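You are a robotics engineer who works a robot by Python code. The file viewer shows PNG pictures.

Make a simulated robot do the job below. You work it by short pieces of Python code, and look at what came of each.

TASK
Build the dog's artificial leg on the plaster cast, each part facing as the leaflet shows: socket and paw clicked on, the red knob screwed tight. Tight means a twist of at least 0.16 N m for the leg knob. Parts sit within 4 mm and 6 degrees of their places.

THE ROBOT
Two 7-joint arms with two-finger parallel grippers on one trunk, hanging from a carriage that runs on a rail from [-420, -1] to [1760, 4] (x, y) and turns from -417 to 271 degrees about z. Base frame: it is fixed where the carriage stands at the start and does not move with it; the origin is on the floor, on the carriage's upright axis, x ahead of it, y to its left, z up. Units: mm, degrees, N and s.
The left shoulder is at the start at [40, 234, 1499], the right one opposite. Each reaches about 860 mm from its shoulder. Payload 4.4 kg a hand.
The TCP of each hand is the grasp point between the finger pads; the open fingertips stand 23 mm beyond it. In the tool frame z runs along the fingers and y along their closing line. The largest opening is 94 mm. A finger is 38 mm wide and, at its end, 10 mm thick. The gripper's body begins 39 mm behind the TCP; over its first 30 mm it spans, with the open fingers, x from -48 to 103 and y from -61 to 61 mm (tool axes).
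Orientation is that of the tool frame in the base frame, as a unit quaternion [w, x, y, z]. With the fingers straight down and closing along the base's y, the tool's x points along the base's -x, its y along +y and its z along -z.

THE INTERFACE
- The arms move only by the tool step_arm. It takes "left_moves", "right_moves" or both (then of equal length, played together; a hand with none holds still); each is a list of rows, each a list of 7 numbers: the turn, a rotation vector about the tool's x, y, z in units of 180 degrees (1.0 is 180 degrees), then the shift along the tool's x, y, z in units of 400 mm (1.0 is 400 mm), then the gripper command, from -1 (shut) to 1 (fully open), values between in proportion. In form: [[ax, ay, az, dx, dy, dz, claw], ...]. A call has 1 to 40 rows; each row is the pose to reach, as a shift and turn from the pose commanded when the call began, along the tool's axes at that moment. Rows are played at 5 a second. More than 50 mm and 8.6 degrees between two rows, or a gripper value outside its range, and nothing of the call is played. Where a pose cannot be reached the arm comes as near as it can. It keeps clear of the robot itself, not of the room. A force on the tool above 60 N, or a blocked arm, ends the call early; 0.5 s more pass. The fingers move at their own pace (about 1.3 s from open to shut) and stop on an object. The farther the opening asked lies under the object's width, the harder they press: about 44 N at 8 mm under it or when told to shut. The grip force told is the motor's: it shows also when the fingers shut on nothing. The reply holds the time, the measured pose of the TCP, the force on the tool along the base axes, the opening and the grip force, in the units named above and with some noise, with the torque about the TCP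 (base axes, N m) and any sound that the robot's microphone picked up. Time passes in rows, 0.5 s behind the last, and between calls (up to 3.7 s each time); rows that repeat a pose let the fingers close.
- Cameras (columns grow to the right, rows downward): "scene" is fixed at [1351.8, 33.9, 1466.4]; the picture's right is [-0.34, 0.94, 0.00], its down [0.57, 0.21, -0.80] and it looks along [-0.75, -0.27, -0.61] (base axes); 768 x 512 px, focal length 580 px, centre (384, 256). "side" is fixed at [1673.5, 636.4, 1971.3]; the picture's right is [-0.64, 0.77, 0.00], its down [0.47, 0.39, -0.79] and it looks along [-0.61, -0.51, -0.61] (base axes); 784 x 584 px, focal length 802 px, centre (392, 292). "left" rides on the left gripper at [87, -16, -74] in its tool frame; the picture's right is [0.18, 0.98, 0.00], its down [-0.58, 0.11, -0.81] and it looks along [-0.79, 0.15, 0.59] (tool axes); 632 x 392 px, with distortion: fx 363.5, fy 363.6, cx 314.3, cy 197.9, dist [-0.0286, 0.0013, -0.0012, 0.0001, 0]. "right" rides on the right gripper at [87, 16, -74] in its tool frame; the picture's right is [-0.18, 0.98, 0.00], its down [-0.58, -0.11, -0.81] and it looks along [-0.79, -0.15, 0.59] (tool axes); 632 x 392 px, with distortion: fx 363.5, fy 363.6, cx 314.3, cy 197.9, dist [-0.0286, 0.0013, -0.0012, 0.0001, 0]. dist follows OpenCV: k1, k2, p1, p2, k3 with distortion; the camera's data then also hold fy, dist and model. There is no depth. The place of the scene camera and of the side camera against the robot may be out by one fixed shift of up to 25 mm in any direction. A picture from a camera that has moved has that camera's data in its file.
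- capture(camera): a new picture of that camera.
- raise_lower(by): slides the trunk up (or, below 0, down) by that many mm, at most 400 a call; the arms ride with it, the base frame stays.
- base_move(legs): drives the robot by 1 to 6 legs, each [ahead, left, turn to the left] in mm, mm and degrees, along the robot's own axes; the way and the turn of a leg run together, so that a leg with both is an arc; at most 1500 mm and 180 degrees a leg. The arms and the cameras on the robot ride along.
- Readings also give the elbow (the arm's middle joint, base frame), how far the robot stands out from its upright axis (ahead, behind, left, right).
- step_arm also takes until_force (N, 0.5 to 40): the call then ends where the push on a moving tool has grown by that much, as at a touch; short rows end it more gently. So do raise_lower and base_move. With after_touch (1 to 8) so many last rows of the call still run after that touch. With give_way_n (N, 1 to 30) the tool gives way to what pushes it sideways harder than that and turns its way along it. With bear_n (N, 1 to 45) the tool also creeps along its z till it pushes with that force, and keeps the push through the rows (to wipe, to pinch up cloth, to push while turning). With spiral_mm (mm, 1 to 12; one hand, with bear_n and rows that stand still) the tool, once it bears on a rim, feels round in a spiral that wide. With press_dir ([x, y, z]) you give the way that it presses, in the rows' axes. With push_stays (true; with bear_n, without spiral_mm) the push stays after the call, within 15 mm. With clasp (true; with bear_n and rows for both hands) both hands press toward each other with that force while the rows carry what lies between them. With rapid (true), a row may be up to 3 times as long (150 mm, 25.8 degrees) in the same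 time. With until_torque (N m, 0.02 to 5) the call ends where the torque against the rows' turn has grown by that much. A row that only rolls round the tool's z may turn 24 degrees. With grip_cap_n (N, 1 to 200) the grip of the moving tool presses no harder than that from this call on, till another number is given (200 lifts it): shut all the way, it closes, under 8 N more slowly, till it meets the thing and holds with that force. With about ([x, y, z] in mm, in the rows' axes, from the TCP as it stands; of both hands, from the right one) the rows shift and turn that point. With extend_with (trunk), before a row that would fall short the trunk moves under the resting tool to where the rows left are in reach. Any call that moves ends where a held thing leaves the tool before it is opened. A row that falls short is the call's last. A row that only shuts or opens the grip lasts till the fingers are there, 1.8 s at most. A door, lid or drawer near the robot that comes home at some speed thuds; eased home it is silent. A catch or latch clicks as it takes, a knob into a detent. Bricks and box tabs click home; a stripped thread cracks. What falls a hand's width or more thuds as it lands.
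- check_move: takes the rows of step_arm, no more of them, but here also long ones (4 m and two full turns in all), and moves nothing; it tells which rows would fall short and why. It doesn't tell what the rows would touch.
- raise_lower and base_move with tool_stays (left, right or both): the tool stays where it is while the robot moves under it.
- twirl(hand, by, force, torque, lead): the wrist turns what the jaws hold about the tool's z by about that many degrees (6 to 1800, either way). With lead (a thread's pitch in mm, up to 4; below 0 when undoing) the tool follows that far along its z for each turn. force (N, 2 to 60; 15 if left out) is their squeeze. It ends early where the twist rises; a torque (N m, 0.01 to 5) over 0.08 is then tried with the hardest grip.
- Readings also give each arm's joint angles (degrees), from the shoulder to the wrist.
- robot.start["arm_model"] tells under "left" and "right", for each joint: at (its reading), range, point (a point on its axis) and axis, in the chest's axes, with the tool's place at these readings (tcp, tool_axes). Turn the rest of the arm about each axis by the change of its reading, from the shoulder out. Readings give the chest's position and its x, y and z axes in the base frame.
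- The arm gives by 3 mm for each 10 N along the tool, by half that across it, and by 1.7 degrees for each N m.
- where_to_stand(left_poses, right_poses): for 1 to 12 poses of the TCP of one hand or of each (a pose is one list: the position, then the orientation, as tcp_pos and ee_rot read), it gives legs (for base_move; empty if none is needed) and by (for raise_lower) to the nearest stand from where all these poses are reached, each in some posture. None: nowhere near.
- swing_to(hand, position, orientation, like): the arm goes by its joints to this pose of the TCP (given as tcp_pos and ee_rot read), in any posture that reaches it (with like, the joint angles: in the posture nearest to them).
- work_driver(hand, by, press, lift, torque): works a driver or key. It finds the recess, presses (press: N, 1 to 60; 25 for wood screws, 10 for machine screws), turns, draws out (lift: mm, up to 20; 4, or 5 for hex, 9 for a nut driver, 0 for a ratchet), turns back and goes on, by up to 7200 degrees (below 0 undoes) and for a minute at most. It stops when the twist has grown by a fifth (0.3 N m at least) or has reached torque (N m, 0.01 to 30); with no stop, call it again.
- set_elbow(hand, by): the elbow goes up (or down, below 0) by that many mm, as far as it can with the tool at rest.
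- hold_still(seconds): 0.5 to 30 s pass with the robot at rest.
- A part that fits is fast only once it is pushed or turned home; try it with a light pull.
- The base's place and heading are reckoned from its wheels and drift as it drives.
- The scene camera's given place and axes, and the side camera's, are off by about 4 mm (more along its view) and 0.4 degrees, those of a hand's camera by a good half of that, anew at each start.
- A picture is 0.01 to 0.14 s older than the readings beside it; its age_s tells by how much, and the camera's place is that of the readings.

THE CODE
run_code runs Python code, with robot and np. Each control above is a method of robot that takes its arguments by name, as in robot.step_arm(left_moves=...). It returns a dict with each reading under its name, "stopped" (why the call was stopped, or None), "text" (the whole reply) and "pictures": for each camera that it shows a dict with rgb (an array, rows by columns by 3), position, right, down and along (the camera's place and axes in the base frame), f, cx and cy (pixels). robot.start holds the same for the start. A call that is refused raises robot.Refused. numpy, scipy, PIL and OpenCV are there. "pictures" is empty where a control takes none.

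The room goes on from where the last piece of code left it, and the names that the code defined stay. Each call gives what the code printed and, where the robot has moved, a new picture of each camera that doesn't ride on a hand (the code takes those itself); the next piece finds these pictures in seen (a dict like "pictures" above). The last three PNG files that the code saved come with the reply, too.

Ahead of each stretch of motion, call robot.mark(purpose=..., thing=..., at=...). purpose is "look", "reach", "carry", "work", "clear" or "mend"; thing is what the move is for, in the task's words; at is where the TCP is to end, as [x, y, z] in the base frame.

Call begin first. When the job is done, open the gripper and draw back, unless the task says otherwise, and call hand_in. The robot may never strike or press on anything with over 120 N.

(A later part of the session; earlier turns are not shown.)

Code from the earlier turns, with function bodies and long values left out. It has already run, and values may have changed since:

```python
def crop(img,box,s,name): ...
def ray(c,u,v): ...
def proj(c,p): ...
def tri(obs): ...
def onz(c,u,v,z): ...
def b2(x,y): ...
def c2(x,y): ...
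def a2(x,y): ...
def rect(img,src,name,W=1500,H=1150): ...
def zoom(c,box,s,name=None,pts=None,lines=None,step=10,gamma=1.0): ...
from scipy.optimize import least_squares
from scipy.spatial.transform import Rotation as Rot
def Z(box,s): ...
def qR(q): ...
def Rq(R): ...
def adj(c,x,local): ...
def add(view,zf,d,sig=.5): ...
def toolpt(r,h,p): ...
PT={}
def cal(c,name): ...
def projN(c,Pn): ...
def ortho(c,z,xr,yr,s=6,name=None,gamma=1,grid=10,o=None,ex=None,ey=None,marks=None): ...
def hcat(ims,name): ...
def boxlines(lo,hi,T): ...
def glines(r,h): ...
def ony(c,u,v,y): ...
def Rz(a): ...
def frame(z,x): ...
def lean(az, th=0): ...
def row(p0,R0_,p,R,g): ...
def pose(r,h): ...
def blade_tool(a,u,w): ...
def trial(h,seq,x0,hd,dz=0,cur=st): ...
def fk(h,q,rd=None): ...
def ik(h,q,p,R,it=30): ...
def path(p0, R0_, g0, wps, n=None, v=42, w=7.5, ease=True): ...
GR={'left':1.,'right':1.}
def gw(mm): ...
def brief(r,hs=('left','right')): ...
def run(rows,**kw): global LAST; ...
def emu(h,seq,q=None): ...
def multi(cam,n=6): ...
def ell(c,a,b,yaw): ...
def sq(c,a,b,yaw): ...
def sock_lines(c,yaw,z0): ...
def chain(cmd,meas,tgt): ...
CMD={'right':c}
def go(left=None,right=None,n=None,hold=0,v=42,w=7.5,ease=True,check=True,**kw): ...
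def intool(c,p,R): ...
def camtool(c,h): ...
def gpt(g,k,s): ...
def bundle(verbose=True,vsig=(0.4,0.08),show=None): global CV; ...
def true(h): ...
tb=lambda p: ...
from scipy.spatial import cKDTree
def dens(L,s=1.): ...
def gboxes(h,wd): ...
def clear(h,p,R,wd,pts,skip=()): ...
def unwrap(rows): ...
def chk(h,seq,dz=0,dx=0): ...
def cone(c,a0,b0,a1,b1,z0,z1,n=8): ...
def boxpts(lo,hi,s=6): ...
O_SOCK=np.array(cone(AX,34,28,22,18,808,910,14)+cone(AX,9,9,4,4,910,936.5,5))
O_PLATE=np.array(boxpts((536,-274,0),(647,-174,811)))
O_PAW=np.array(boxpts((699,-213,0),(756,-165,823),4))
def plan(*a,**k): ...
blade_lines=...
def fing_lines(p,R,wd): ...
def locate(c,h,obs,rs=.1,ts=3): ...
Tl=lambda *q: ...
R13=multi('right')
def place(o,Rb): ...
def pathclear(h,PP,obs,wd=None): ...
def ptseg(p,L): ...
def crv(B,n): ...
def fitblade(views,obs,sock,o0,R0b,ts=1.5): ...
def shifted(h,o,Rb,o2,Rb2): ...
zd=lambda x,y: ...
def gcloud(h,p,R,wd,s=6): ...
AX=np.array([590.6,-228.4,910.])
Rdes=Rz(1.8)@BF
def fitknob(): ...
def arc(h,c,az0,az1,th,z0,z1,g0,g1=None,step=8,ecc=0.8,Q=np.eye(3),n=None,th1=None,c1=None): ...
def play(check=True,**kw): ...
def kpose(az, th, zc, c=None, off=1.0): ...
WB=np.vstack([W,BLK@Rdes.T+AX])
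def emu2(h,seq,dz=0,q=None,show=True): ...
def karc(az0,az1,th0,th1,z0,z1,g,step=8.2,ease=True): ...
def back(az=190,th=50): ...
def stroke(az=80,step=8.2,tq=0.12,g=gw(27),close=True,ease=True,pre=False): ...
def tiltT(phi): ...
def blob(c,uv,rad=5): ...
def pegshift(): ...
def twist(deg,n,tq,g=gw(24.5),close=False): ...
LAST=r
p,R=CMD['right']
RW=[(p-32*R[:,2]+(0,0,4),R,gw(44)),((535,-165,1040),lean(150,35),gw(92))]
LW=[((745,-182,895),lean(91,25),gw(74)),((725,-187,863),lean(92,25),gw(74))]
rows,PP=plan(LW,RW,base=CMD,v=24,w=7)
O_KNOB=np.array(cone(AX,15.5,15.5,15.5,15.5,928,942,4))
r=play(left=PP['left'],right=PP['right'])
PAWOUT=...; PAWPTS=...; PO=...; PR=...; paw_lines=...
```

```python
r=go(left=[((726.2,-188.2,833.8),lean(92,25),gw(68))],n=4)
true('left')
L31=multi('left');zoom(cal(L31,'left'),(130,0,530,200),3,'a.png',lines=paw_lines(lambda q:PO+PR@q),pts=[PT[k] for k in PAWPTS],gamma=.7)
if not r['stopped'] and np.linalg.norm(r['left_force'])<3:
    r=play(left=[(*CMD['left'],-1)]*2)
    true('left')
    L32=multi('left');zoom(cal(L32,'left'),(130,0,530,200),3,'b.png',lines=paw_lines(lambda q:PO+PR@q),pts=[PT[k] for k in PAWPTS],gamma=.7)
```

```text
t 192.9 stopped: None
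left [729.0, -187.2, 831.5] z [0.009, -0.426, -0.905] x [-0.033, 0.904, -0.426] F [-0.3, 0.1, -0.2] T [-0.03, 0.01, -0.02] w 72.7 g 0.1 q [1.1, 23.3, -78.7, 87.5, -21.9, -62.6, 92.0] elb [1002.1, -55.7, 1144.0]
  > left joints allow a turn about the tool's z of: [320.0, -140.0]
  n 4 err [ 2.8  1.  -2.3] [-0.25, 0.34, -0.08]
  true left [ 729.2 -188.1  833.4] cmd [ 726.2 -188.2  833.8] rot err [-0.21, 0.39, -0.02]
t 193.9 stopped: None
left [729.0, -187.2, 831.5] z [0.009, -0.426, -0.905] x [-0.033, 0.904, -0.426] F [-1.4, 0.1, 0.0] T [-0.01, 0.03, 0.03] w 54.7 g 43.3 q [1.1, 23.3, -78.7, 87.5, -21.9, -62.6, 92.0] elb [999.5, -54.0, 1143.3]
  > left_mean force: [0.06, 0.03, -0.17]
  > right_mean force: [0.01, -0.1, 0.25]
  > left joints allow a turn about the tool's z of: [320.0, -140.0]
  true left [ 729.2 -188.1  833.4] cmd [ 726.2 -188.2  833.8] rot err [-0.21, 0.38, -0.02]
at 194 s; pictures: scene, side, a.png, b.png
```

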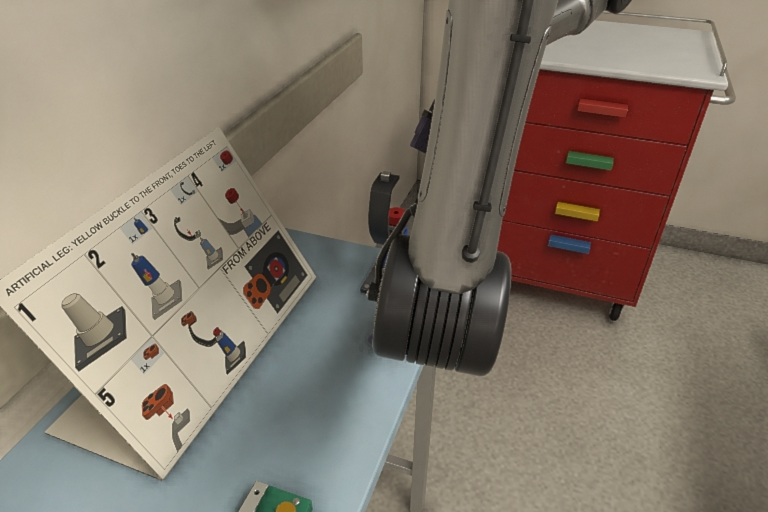

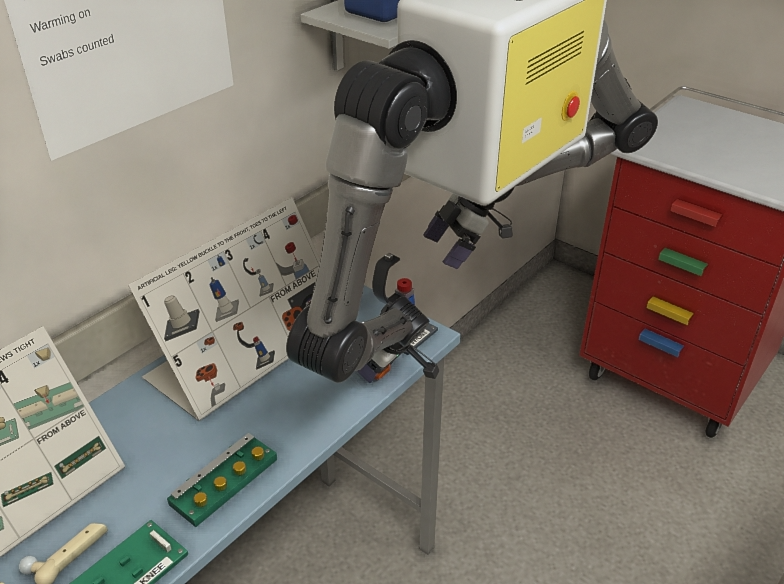

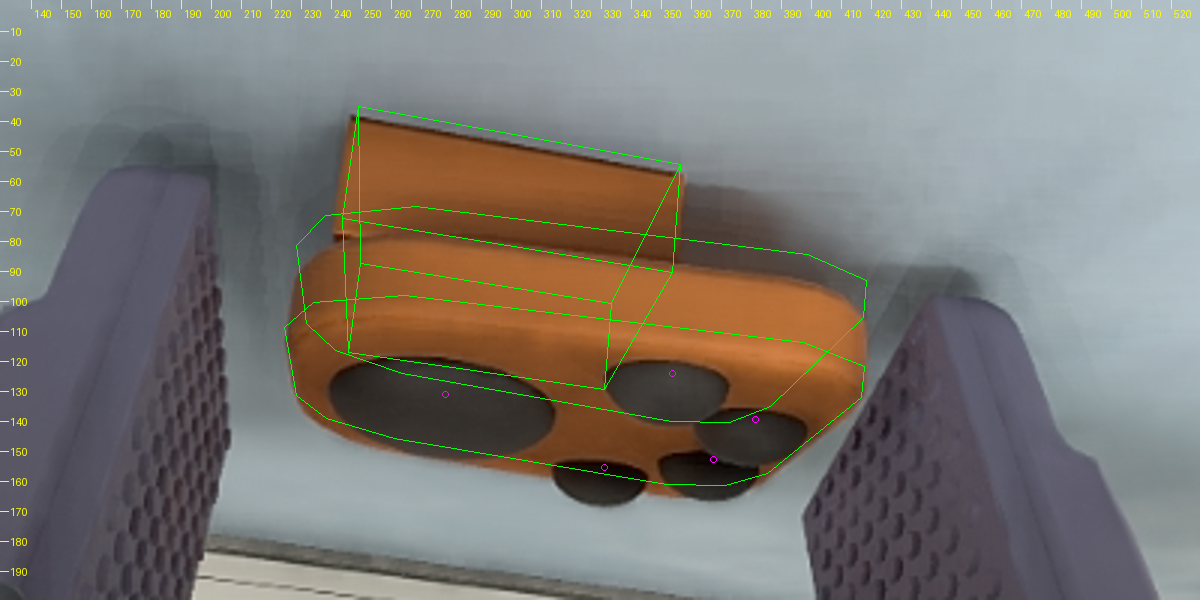

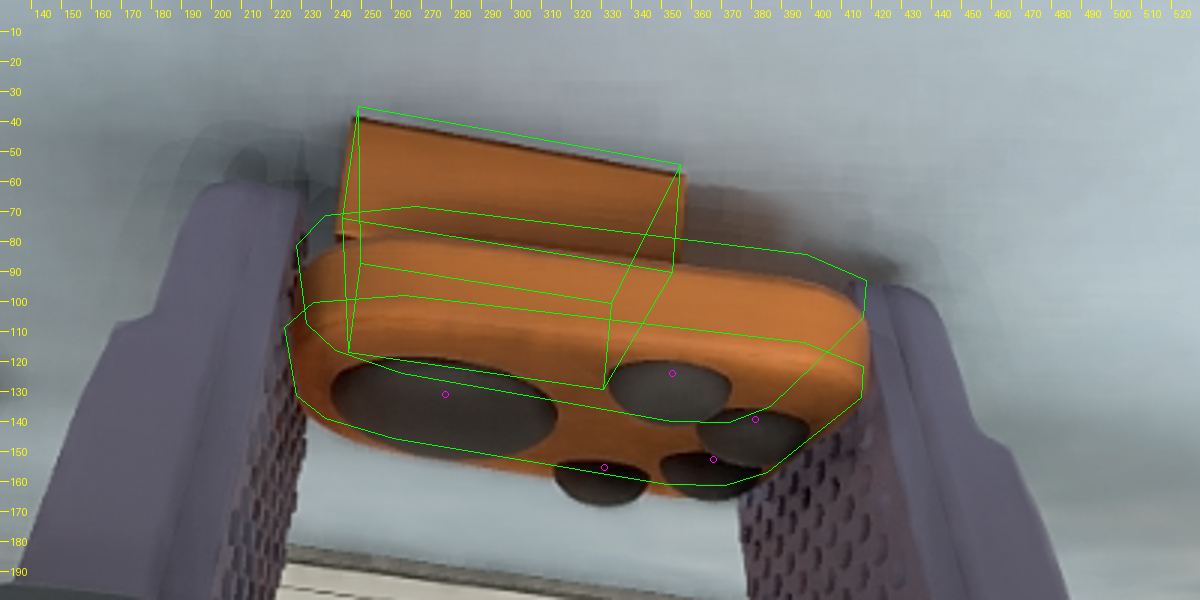

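```python
LW=[((731,-186,900),lean(92,25),-1),((728,-192,1030),lean(92,25),-1),((695,-212,1090),lean(92,25),-1),((647.8,-225,1084),lean(92,25),-1)]
rows,PP=plan(LW,None,base=CMD,v=34)
pathclear('left',[(a+(3,0,0),b,g) for a,b,g in PP['left']],{'blade':WB,'right':gcloud('right',*CMD['right'],92,10)},55)
PAWC=np.array([np.r_[q,z] for q in dens(PAWOUT,4) for z in(13,21)]+[(x,y,0) for x in np.linspace(-16,16,9) for y in np.linspace(-16,16,9)])+(-8.2,-1.9,-32.5)
tW=cKDTree(WB);print([round(tW.query(PAWC+a+(3,0,0))[0].min()) for a,b,g in PP['left']])
robot.mark(purpose='carry',thing='paw',at=[651,-225,1065])
r=play(left=PP['left']+[PP['left'][-1]])
if r:
    true('left');true('right')
    L33=multi('left');R33=multi('right');S33=multi('scene');D33=multi('side')
    zoom(L33,(200,0,440,170),6,'a.png',gamma=.7);zoom(R33,(270,140,420,250),9,'b.png',gamma=.7)
```

```text
left blade (13.6, 'f-') row 4 of 11
   left right (51.6, 'cam') row 10 of 11
[99, 80, 60, 42, 30, 28, 31, 30, 24, 12, 9]
t 196.7 stopped: None
left [652.8, -224.3, 1082.5] z [0.007, -0.425, -0.905] x [-0.033, 0.905, -0.425] F [-0.7, 0.4, -0.6] T [-0.01, 0.01, -0.02] w 54.7 g 43.6 q [8.7, 17.0, -76.1, 126.4, -12.5, -106.2, 75.3] elb [962.7, -104.5, 1138.5]
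  > left joints allow a turn about the tool's z of: [340.0, -140.0]
  true left [ 652.4 -224.7 1083.6] cmd [ 647.8 -225.  1084. ] rot err [-0.07, 0.4, -0.11]
  true right [ 536.2 -164.2 1041.8] cmd [ 535. -165. 1040.] rot err [-0.21, 0.09, 0.27]
at 197 s; pictures: scene, side, a.png, b.png
```

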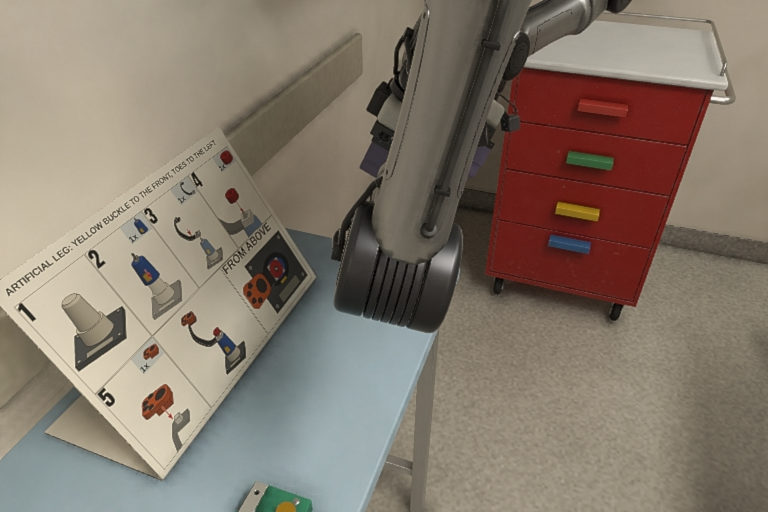

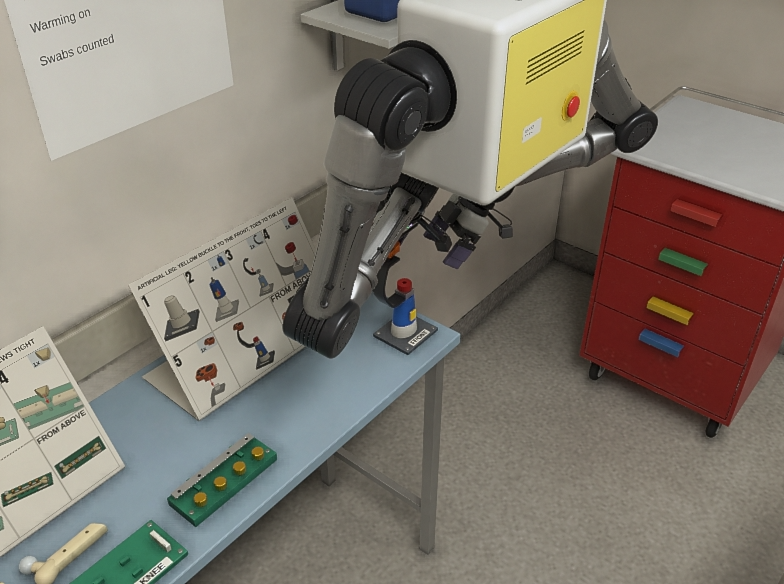

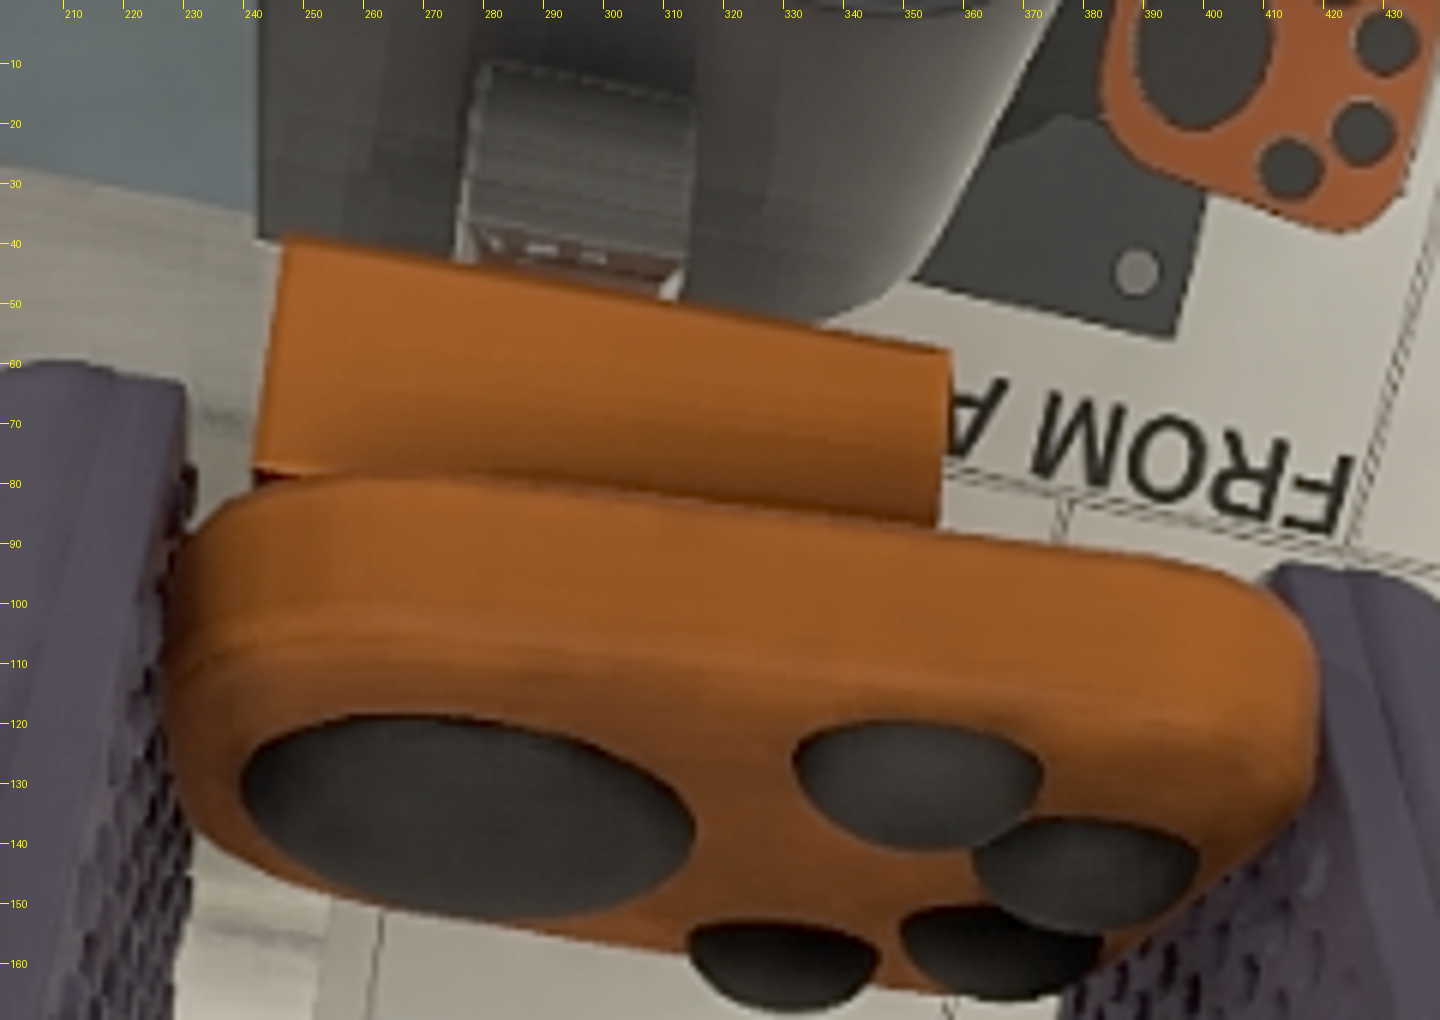

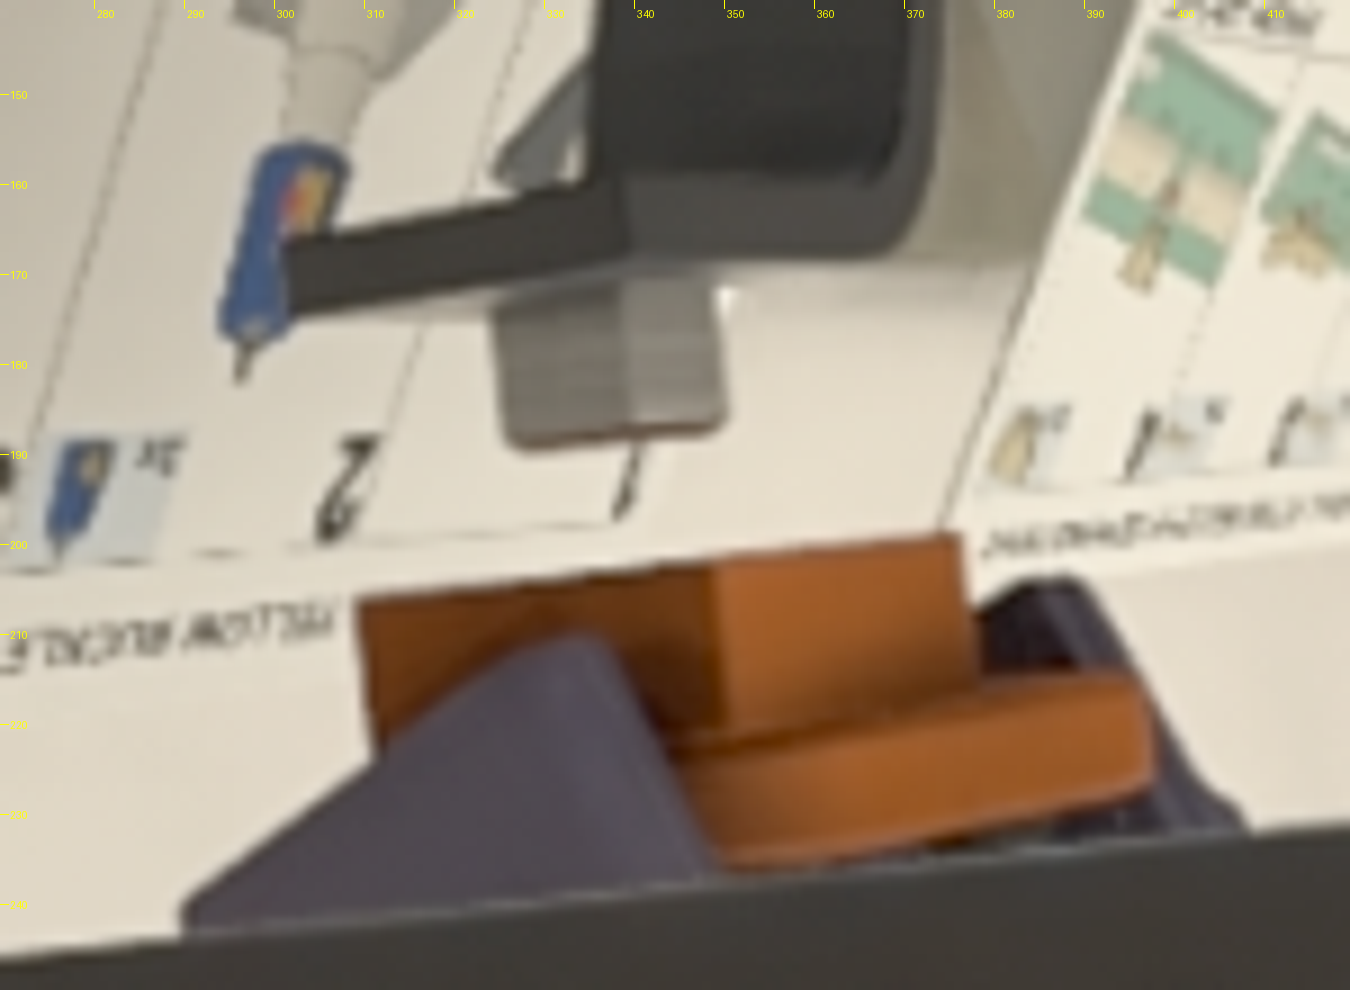

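```python
def fitpaw(V,hubobs,pegobs,h0):
    def un(x):
        C={v:adj(cal(*V[v]),x[15+6*i:21+6*i],False) for i,v in enumerate(V)}
        return h0+x[:3],Rot.from_rotvec(np.radians(x[3:6])).as_matrix()@Rz(2),AX+Rdes@(52,122.5,0)+x[6:9],Rot.from_rotvec(np.radians(x[9:12])).as_matrix()@Rz(1.8),16+x[12],6+x[13],C
    def f(x):
        ho,hR,po,pR,hh,ph,C=un(x);r=[]
        for o_,R_,sc,ob in((ho,hR,hh,hubobs),(po,pR,ph,pegobs)):
            for v,q,uv,s in ob:
                q=np.array(q,float)
                if q.ndim==1:
                    q=q*(sc,sc,1) if abs(q[0])==1 else q; r+=list((projN(C[v],o_+R_@q)-uv)/s)
                else:
                    q=q*(sc,sc,1) if abs(q[0,0])==1 else q; r.append(ptseg(np.array(uv),projN(C[v],o_+q@R_.T))/s)
        r+=list(x[3:6]/1)+list(x[6:9]/1.5)+list(x[9:12]/(.6,.6,1.5))+[x[12]/.5,x[13]/.3,x[14]]
        for i in range(len(V)): r+=list(x[15+6*i:18+6*i]/1.5)+list(x[18+6*i:21+6*i]/.15)
        return np.array(r)
    s=least_squares(f,np.zeros(15+6*len(V)),loss='soft_l1',f_scale=2);ho,hR,po,pR,hh,ph,C=un(s.x)
    print(np.round(s.fun[:-12-6*len(V)],1).tolist());print('hub-peg',ho-po,'hub rot',s.x[3:6]+(0,0,2),'peg',po,'peg rot',s.x[9:12]+(0,0,1.8),'sizes',round(hh,2),round(ph,2),'cams',s.x[15:18],s.x[21:24])
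    return ho,hR,po,pR
zl=Z((200,0),6);zr=Z((270,140),9)
ve=lambda a,b:[(a,b,0),(a,b,12)]
hubL=[('L',(-1,1,0),zl(285,232),.4),('L',(1,1,0),zl(951,348),.4),('L',ve(-1,1),zl(252,468),.4),('L',ve(1,1),zl(938,528),.4)]
hubobs=hubL+[('R',(-1,-1,0),zr(354,600),.4),('R',(-1,1,0),zr(716,558),.5),('R',(1,1,0),zr(961,533),.4),('R',ve(-1,-1),zr(374,760),.5),('R',ve(-1,1),zr(728,728),.5),('R',ve(1,1),zr(978,682),.5)]
pegobs=[('L',(-1,1,0),zl(478,60),.8),('L',(1,1,0),zl(697,98),.8),('L',ve(-1,1),zl(462,215),.6),('L',ve(1,1),zl(690,255),.6),('L',(-18.2,-15,0),zl(256,238),1.),('L',[(-18.2,-15,0),(-18.2,15,0)],zl(258,10),1.),
('R',(-1,-1,0),zr(490,312),.6),('R',ve(-1,1),zr(620,300),.5),('R',(1,1,0),zr(714,283),.8),('R',ve(-1,-1),zr(504,430),.4),('R',ve(1,1),zr(727,410),.4),('R',ve(-1,1),zr(632,420),.5),
('R',(-18.2,-15,0),zr(290,320),.8),('R',(-18.2,-15,-5.7),zr(283,243),.8),('R',(-18.2,15,0),zr(629,261),.8),('R',(-18.2,15,-5.7),zr(620,172),.8)]
ho,hR,po,pR=fitpaw({'L':(L33,'left'),'R':(R33,'right')},hubobs,pegobs,np.array([644.2,-226.6,1051]))
```

```text
[0.1, 0.1, -0.3, 0.1, -0.0, 0.2, 0.1, -0.3, -0.6, -0.1, 0.3, -0.1, -0.5, 1.0, 0.2, 1.4, -1.2, 0.9, 0.2, 0.6, -1.3, -0.1, 0.6, 1.0, -0.1, -0.7, 0.7, 0.3, 0.6, -0.7, 0.4, 0.8, -0.9, 0.5, -1.0, 0.2, -0.5, 0.2, -0.5, 0.6]
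hub-peg [ 2.1  1.1 19.8] hub rot [-0.2  0.1  2.1] peg [ 643.  -227.3 1032.3] peg rot [ 0.3 -0.2  0.9] sizes 15.87 5.91 cams [0.8 0.  0.3] [-1.3  0.5 -0.1]
at 197 s; pictures: none, as the robot has not moved
```

```python
Qp=Rot.from_rotvec(np.radians([0.3,-0.2,-1.0])).as_matrix()
p1,R1p=shifted('left',ho,np.eye(3),po+(0,0,12.5),Qp)
r=go(left=[(p1,R1p,-1)],n=3,ease=False,hold=1)
L34=multi('left');R34=multi('right')
zoom(L34,(200,0,440,170),6,'a.png',gamma=.7);zoom(R34,(270,140,420,250),9,'b.png',gamma=.7)
```

```text
t 197.9 stopped: None
left [648.5, -225.9, 1076.4] z [-0.002, -0.425, -0.905] x [-0.018, 0.905, -0.425] F [0.8, 0.7, -0.2] T [0.02, 0.0, -0.01] w 54.7 g 44.1 q [8.8, 17.0, -76.4, 125.1, -12.3, -104.6, 74.9] elb [962.7, -104.5, 1138.5]
  > left joints allow a turn about the tool's z of: [330.0, -140.0]
  n 3 err [ 2.9  0.4 -0.4] [-0.47, 0.73, -0.12]
at 198 s; pictures: scene, side, a.png, b.png
```

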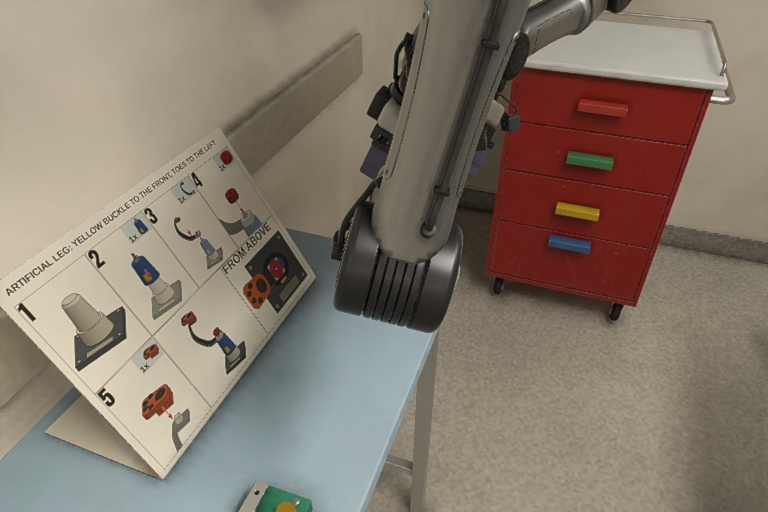

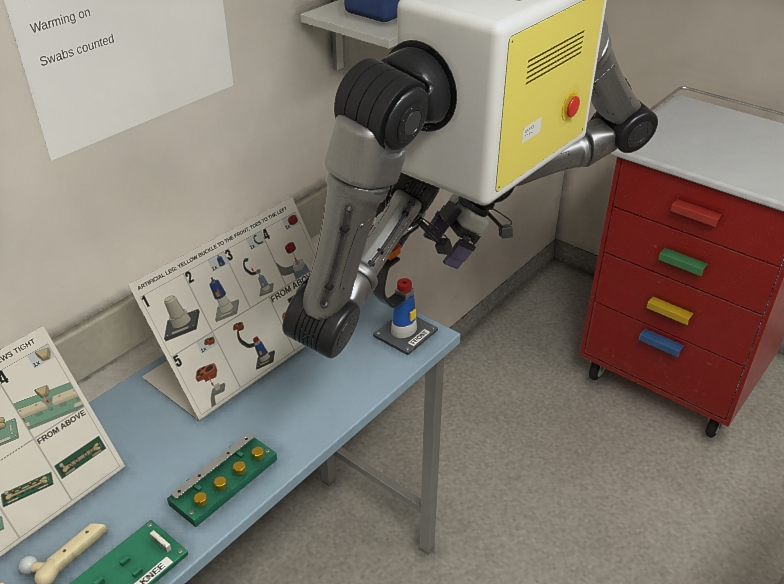

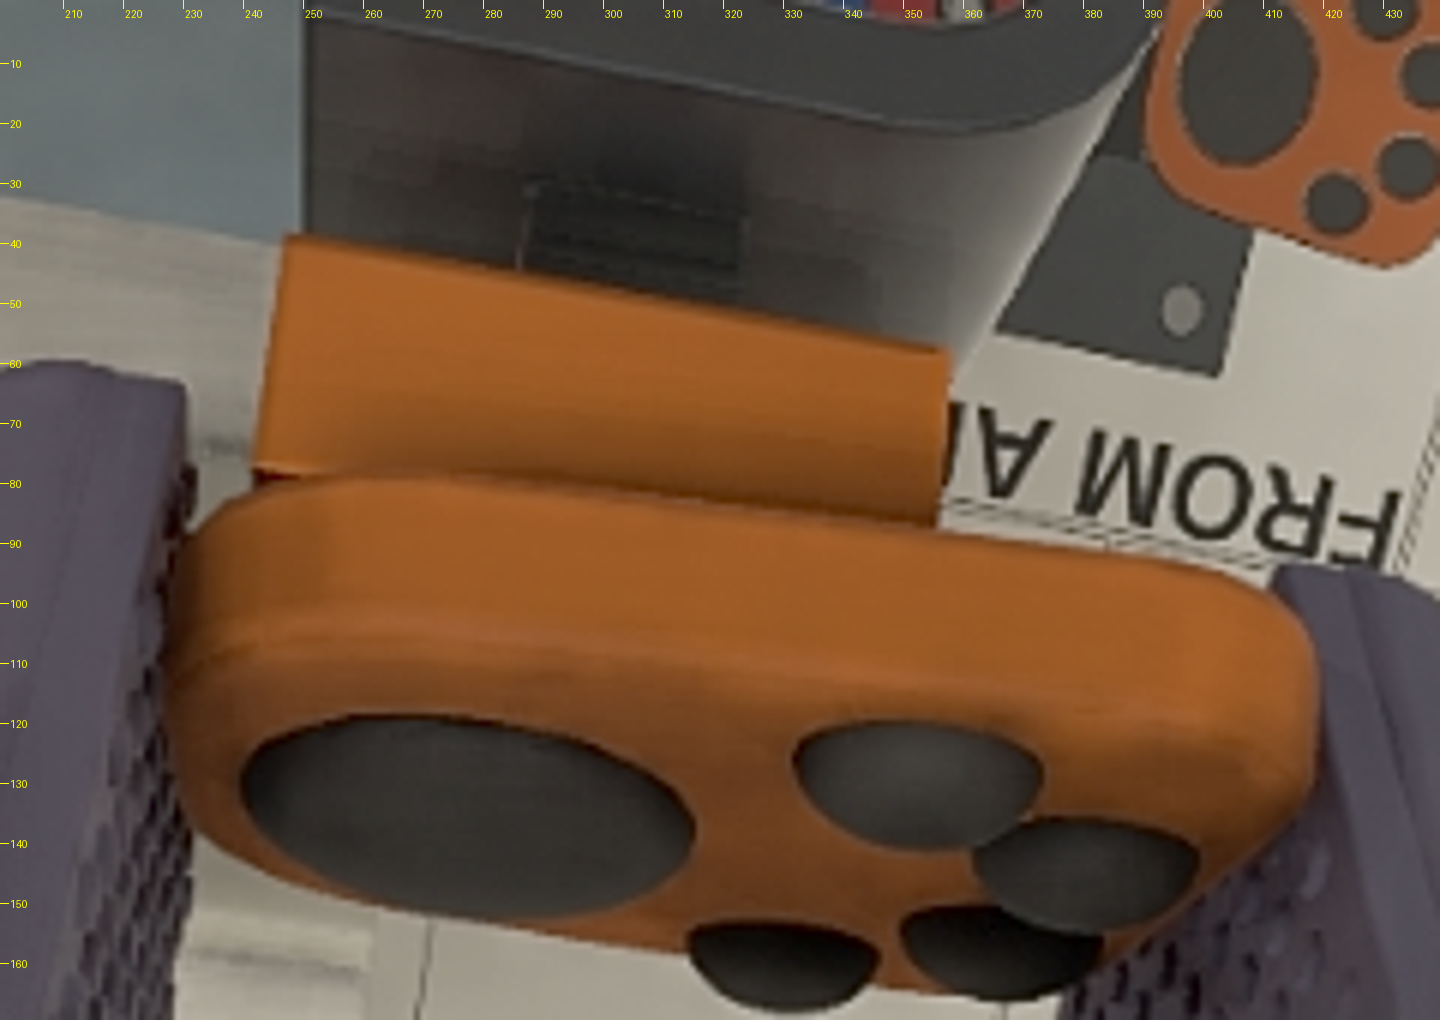

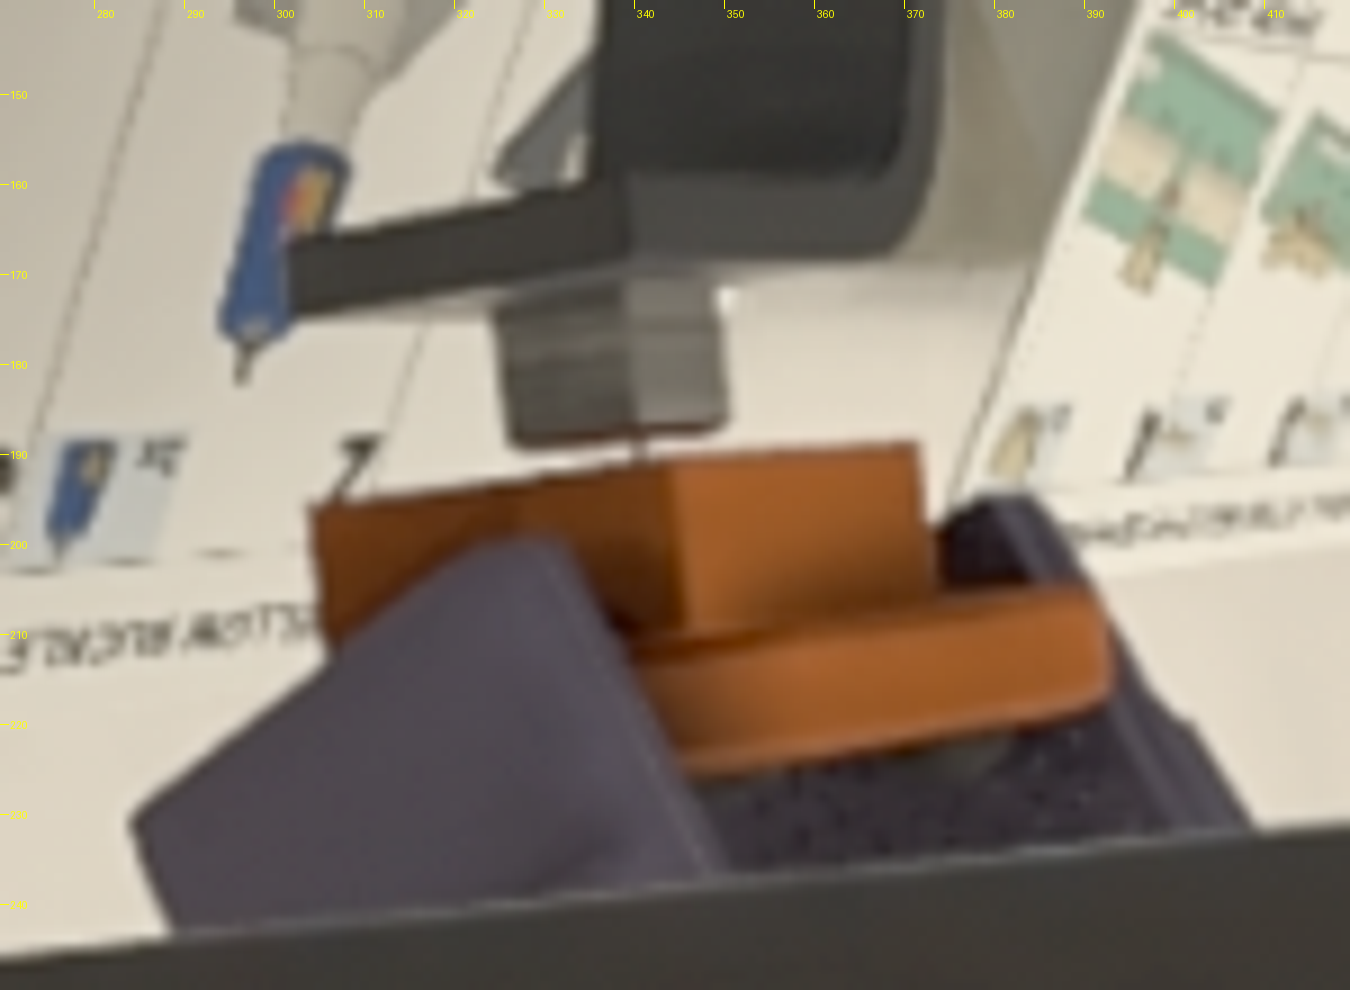

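```python
hubobs=hubL+[('R',(-1,-1,0),zr(310,508),.4),('R',(-1,1,0),zr(670,460),.5),('R',(1,1,0),zr(918,441),.4),('R',ve(-1,-1),zr(328,660),.5),('R',ve(-1,1),zr(686,628),.5),('R',ve(1,1),zr(938,590),.5)]
pegobs=[('L',(-1,1,0),zl(527,177),.8),('L',(1,1,0),zl(749,212),.8),('L',ve(-1,1),zl(517,265),.6),('L',ve(1,1),zl(743,298),.6),('L',[(-18.2,-15,0),(-18.2,15,0)],zl(303,20),.8),('L',[(-18.2,-15,0),(-18.2,15,0)],zl(303,230),.8),('L',[(-18.2,15,0),(10,15,0)],zl(360,22),.8),('L',[(-18.2,15,0),(10,15,0)],zl(850,118),.8)]+pegobs[6:]
ho,hR,po,pR=fitpaw({'L':(L34,'left'),'R':(R34,'right')},hubobs,pegobs,np.array([642.6,-227.3,1045]))
```

```text
[0.2, 0.5, -0.3, -0.1, -0.1, 0.0, -0.2, -0.2, -0.1, -0.9, 0.8, 0.1, -0.4, 0.7, -0.0, 1.0, -0.8, 0.4, 0.6, 0.9, -0.2, 1.2, 0.7, 0.4, 0.2, -0.1, -0.6, 0.6, 0.2, 0.7, -0.7, 0.3, 0.7, -0.7, 0.6, -0.9, 0.3, -0.6, 0.3, -0.6, 0.7]
hub-peg [-1.   0.3 12.9] hub rot [-0.3  0.1  1.5] peg [ 643.3 -228.1 1032.1] peg rot [ 0.2 -0.3  1. ] sizes 15.94 5.92 cams [0.8 0.6 0.6] [-1.8  0.6 -0.2]
at 198 s; pictures: none, as the robot has not moved
```

```python
print(CMD, GR)
print(LAST['text'])
cl=robot.capture(camera='left'); cr=robot.capture(camera='right')
print(cl.keys())
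```

```text
{'right': (array([ 535., -165., 1040.]), array([[-0.7,  0.5,  0.5],
       [ 0.4,  0.9, -0.3],
       [-0.6,  0. , -0.8]])), 'left': (array([ 645.6, -226.3, 1076.8]), array([[-0. ,  1. ,  0. ],
       [ 0.9,  0. , -0.4],
       [-0.4,  0. , -0.9]]))} {'left': -1.0, 'right': 0.9574468085106382}
t: 197.9
left_tcp_pos: [648.5, -225.9, 1076.4]
left_ee_rot: [0.152, 0.684, 0.696, -0.156]
left_force: [0.8, 0.7, -0.2]
left_torque: [0.02, 0.0, -0.01]
left_width: 54.7
left_gripper_force: 44.1
left_joint angles: [8.8, 17.0, -76.4, 125.1, -12.3, -104.6, 74.9]
left_elbow: [962.7, -104.5, 1138.5]
right_tcp_pos: [534.4, -165.2, 1041.6]
right_ee_rot: [0.291, 0.246, 0.921, -0.081]
right_force: [0.5, 0.7, 0.6]
right_torque: [-0.01, -0.01, 0.01]
right_width: 92.4
right_gripper_force: 0.0
right_joint angles: [-14.0, 46.3, -57.4, 132.8, 5.0, -50.9, 8.4]
right_elbow: [160.4, 15.0, 1228.8]
left joints allow a turn about the tool's z of: [330.0, -140.0]
trunk travel left (down, up): [-638.0, 132.0]
robot x, y, heading: [649.0, -1.4, -90.3]
stands out: [270.0, 94.0, 386.0, 566.0]
chest position: [647.1, 0.8, 1501.8]
chest axes: [[-0.0065, -1.0, 0.0], [1.0, -0.0065, 0.0], [0.0, 0.0, 1.0]]
dict_keys(['stopped', 'text', 'taken', 'pictures'])
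at 198 s; pictures: none, as the robot has not moved
```

```python
cL=multi('left');cR=multi('right');cS=multi('scene')
zoom(cL,(160,0,480,220),4,'a.png',step=20)
zoom(cR,(230,90,470,290),5,'b.png',step=20)
zoom(cS,(250,100,560,400),4,'c.png',step=20)
```

```text
at 198 s; pictures: a.png, b.png, c.png
```

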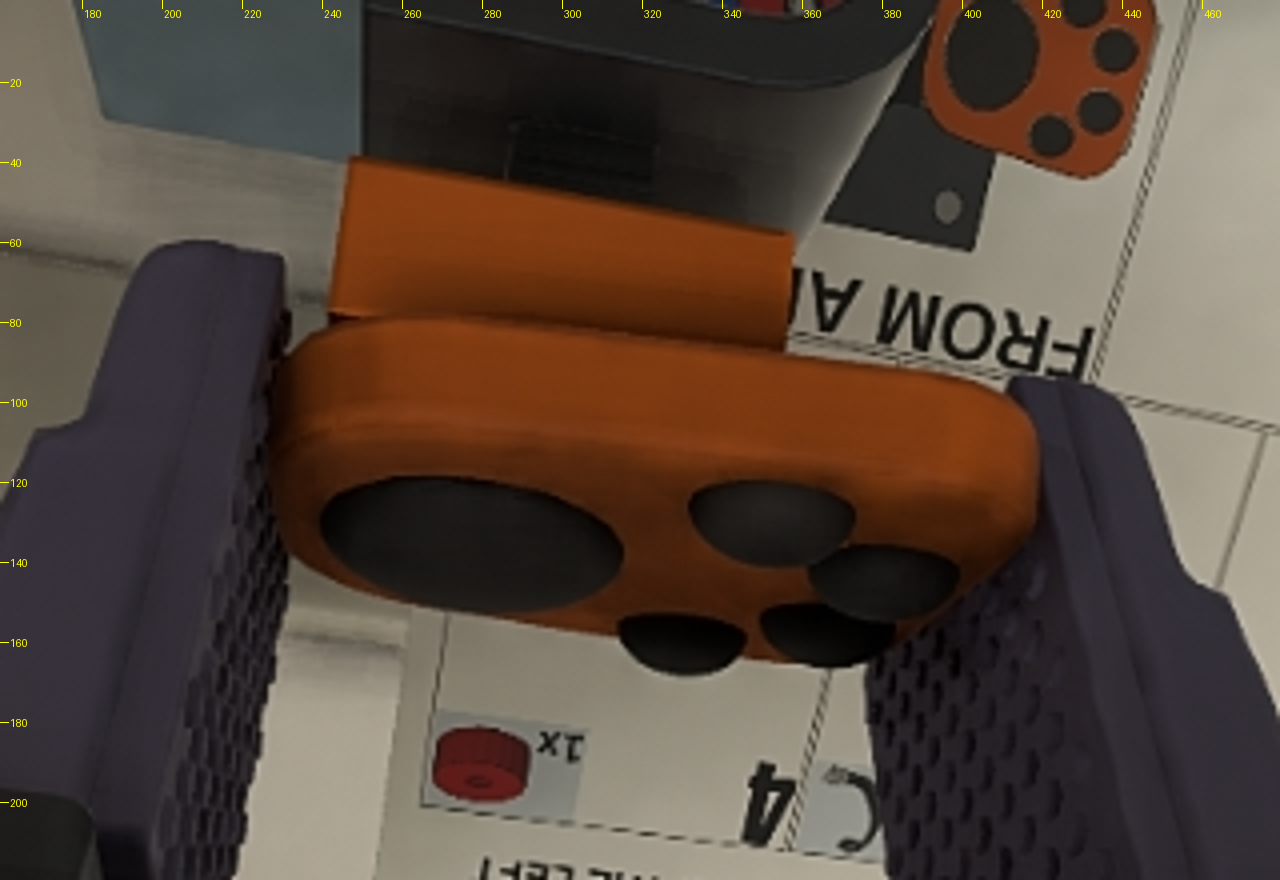

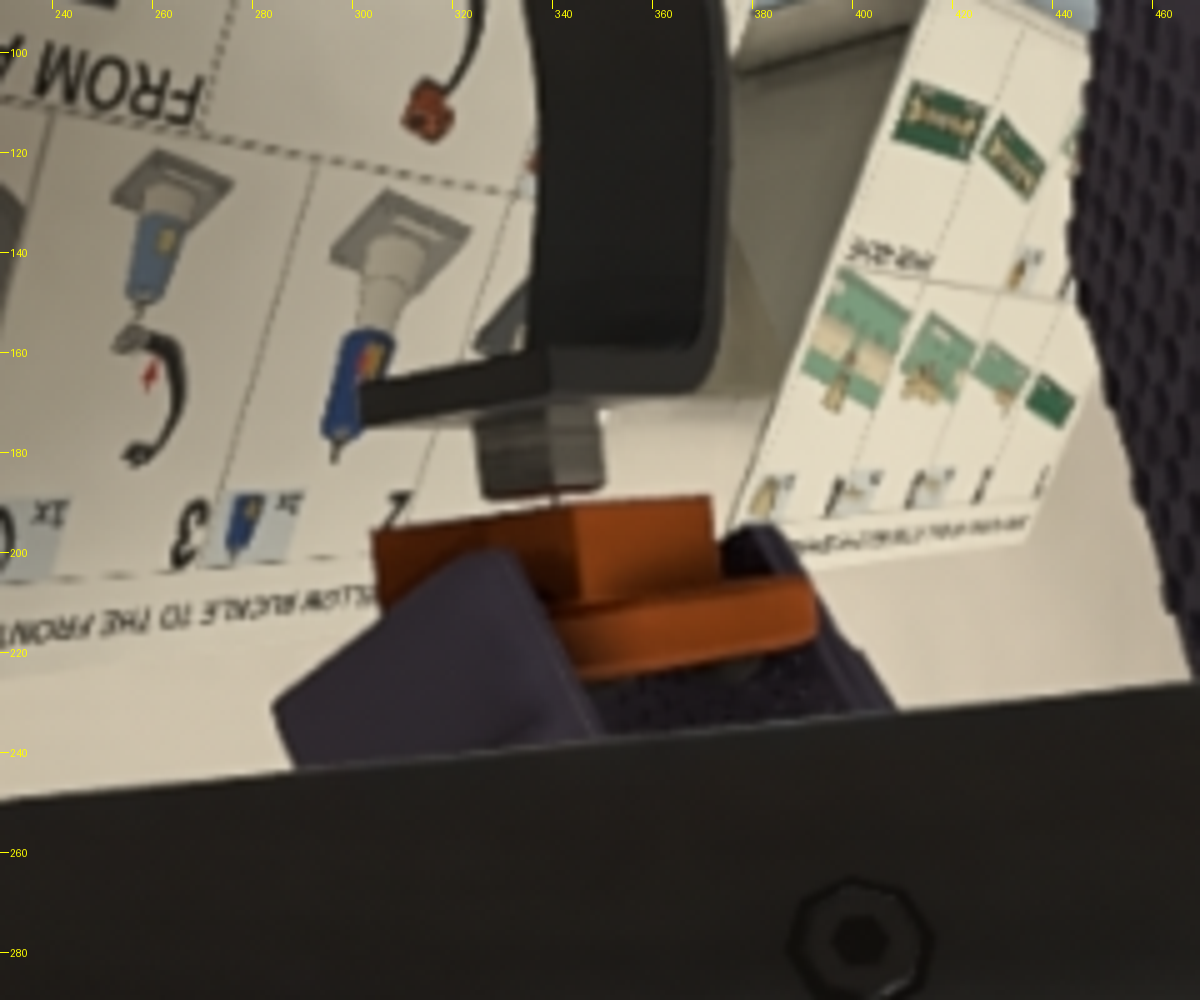

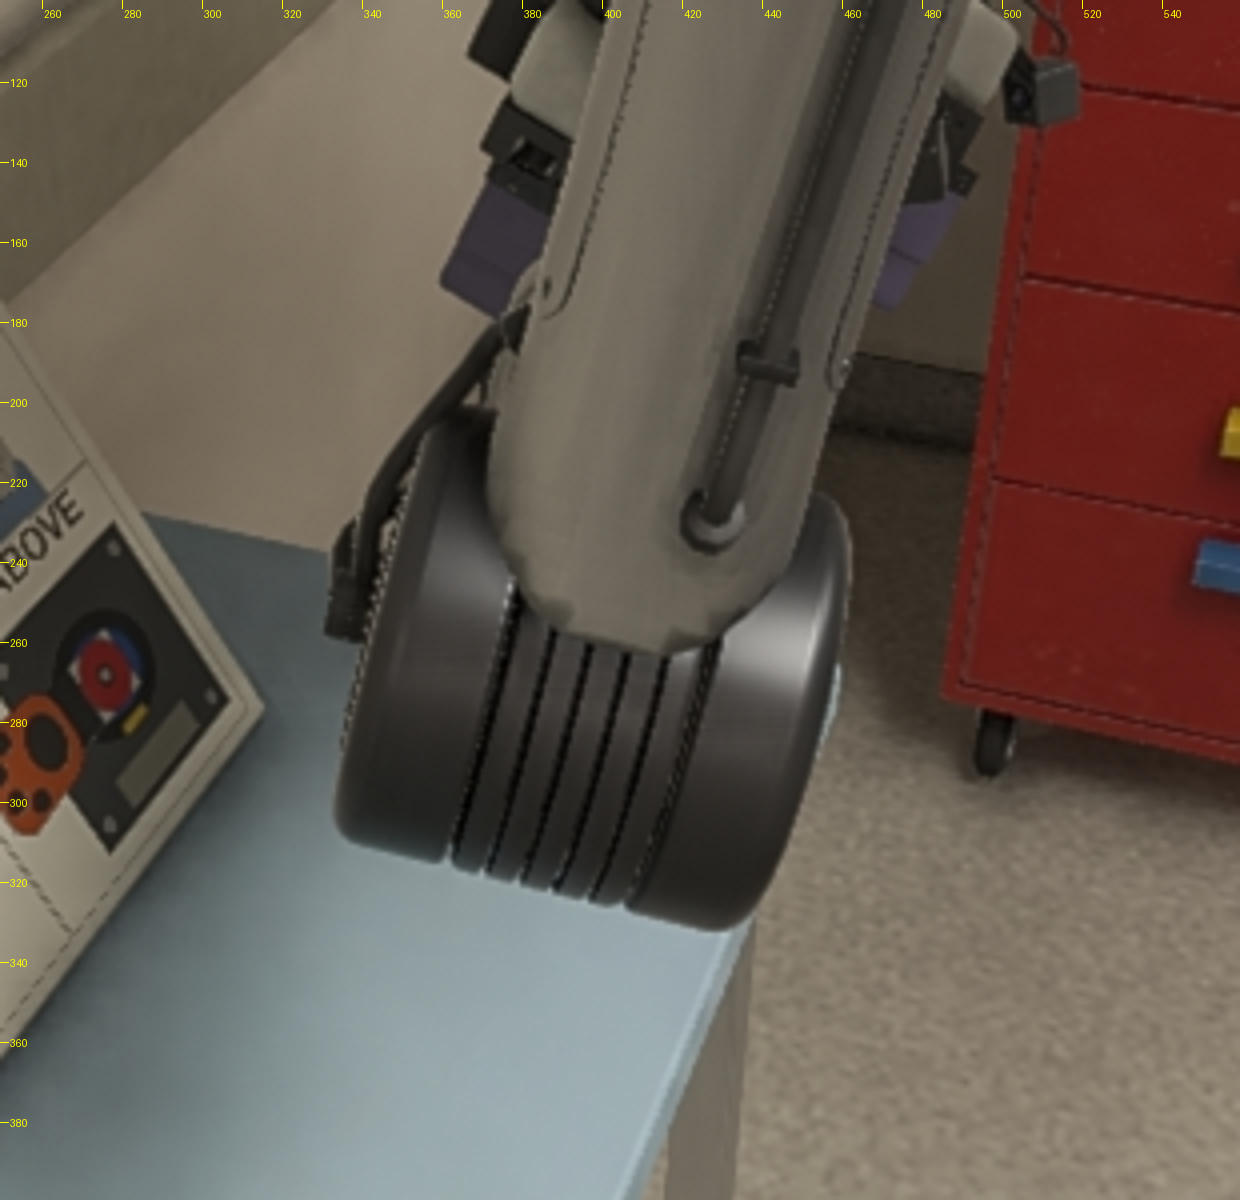

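```python
p0,R0=CMD['left']
p1=p0+np.array([0.9,-0.3,-1.2]); p2=p1+np.array([0,0,-16.])
robot.mark(purpose='work',thing='paw',at=[649.4,-226.2,1063.5])
r=go(left=[(p1,R0,-1),(p2,R0,-1)],v=1.8,ease=False,until_force=8)
print(r['text'])
cL=multi('left');cR=multi('right')
zoom(cL,(200,0,440,170),5,'a.png',step=20)
zoom(cR,(270,140,420,250),8,'b.png',step=20)
```

```text
t 200.6 stopped: stopped in row 10 (left hand): the force on the tool changed by as much as was asked; the commanded pose now lies on the row's line, as far along as the tool got
left [651.0, -225.8, 1064.1] z [0.001, -0.423, -0.906] x [-0.017, 0.906, -0.423] F [1.0, -0.7, 1.1] T [0.03, -0.05, -0.02] w 54.7 g 43.9 q [8.2, 17.4, -76.3, 123.3, -12.6, -102.4, 75.2] elb [962.8, -100.6, 1141.5]
  > left joints allow a turn about the tool's z of: [330.0, -140.0]
  > heard: snap
  > stopped in row 10 (left hand): the force on the tool changed by as much as was asked; the commanded pose now lies on the row's line, as far along as the tool got
  n 10 err [4.5 0.8 4.5] [-0.31, 0.57, -0.08]
t: 200.6
left_tcp_pos: [651.0, -225.8, 1064.1]
left_ee_rot: [0.152, 0.684, 0.696, -0.154]
left_force: [1.0, -0.7, 1.1]
left_torque: [0.03, -0.05, -0.02]
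left_width: 54.7
left_gripper_force: 43.9
left_joint angles: [8.2, 17.4, -76.3, 123.3, -12.6, -102.4, 75.2]
left_elbow: [962.8, -100.6, 1141.5]
right_tcp_pos: [534.7, -165.2, 1041.6]
right_ee_rot: [0.291, 0.246, 0.921, -0.081]
right_force: [-0.7, 0.3, -0.1]
right_torque: [0.0, 0.04, 0.0]
right_width: 92.4
right_gripper_force: 0.1
right_joint angles: [-14.0, 46.3, -57.4, 132.8, 5.0, -50.9, 8.4]
right_elbow: [160.4, 15.0, 1228.8]
left joints allow a turn about the tool's z of: [330.0, -140.0]
trunk travel left (down, up): [-639.0, 131.0]
robot x, y, heading: [649.0, -1.4, -90.3]
stands out: [270.0, 94.0, 388.0, 566.0]
chest position: [647.2, 0.8, 1501.7]
chest axes: [[-0.0065, -1.0, 0.0], [1.0, -0.0065, 0.0002], [-0.0002, 0.0, 1.0]]
heard: snap
stopped in row 10 (left hand): the force on the tool changed by as much as was asked; the commanded pose now lies on the row's line, as far along as the tool got
at 201 s; pictures: scene, side, a.png, b.png
```

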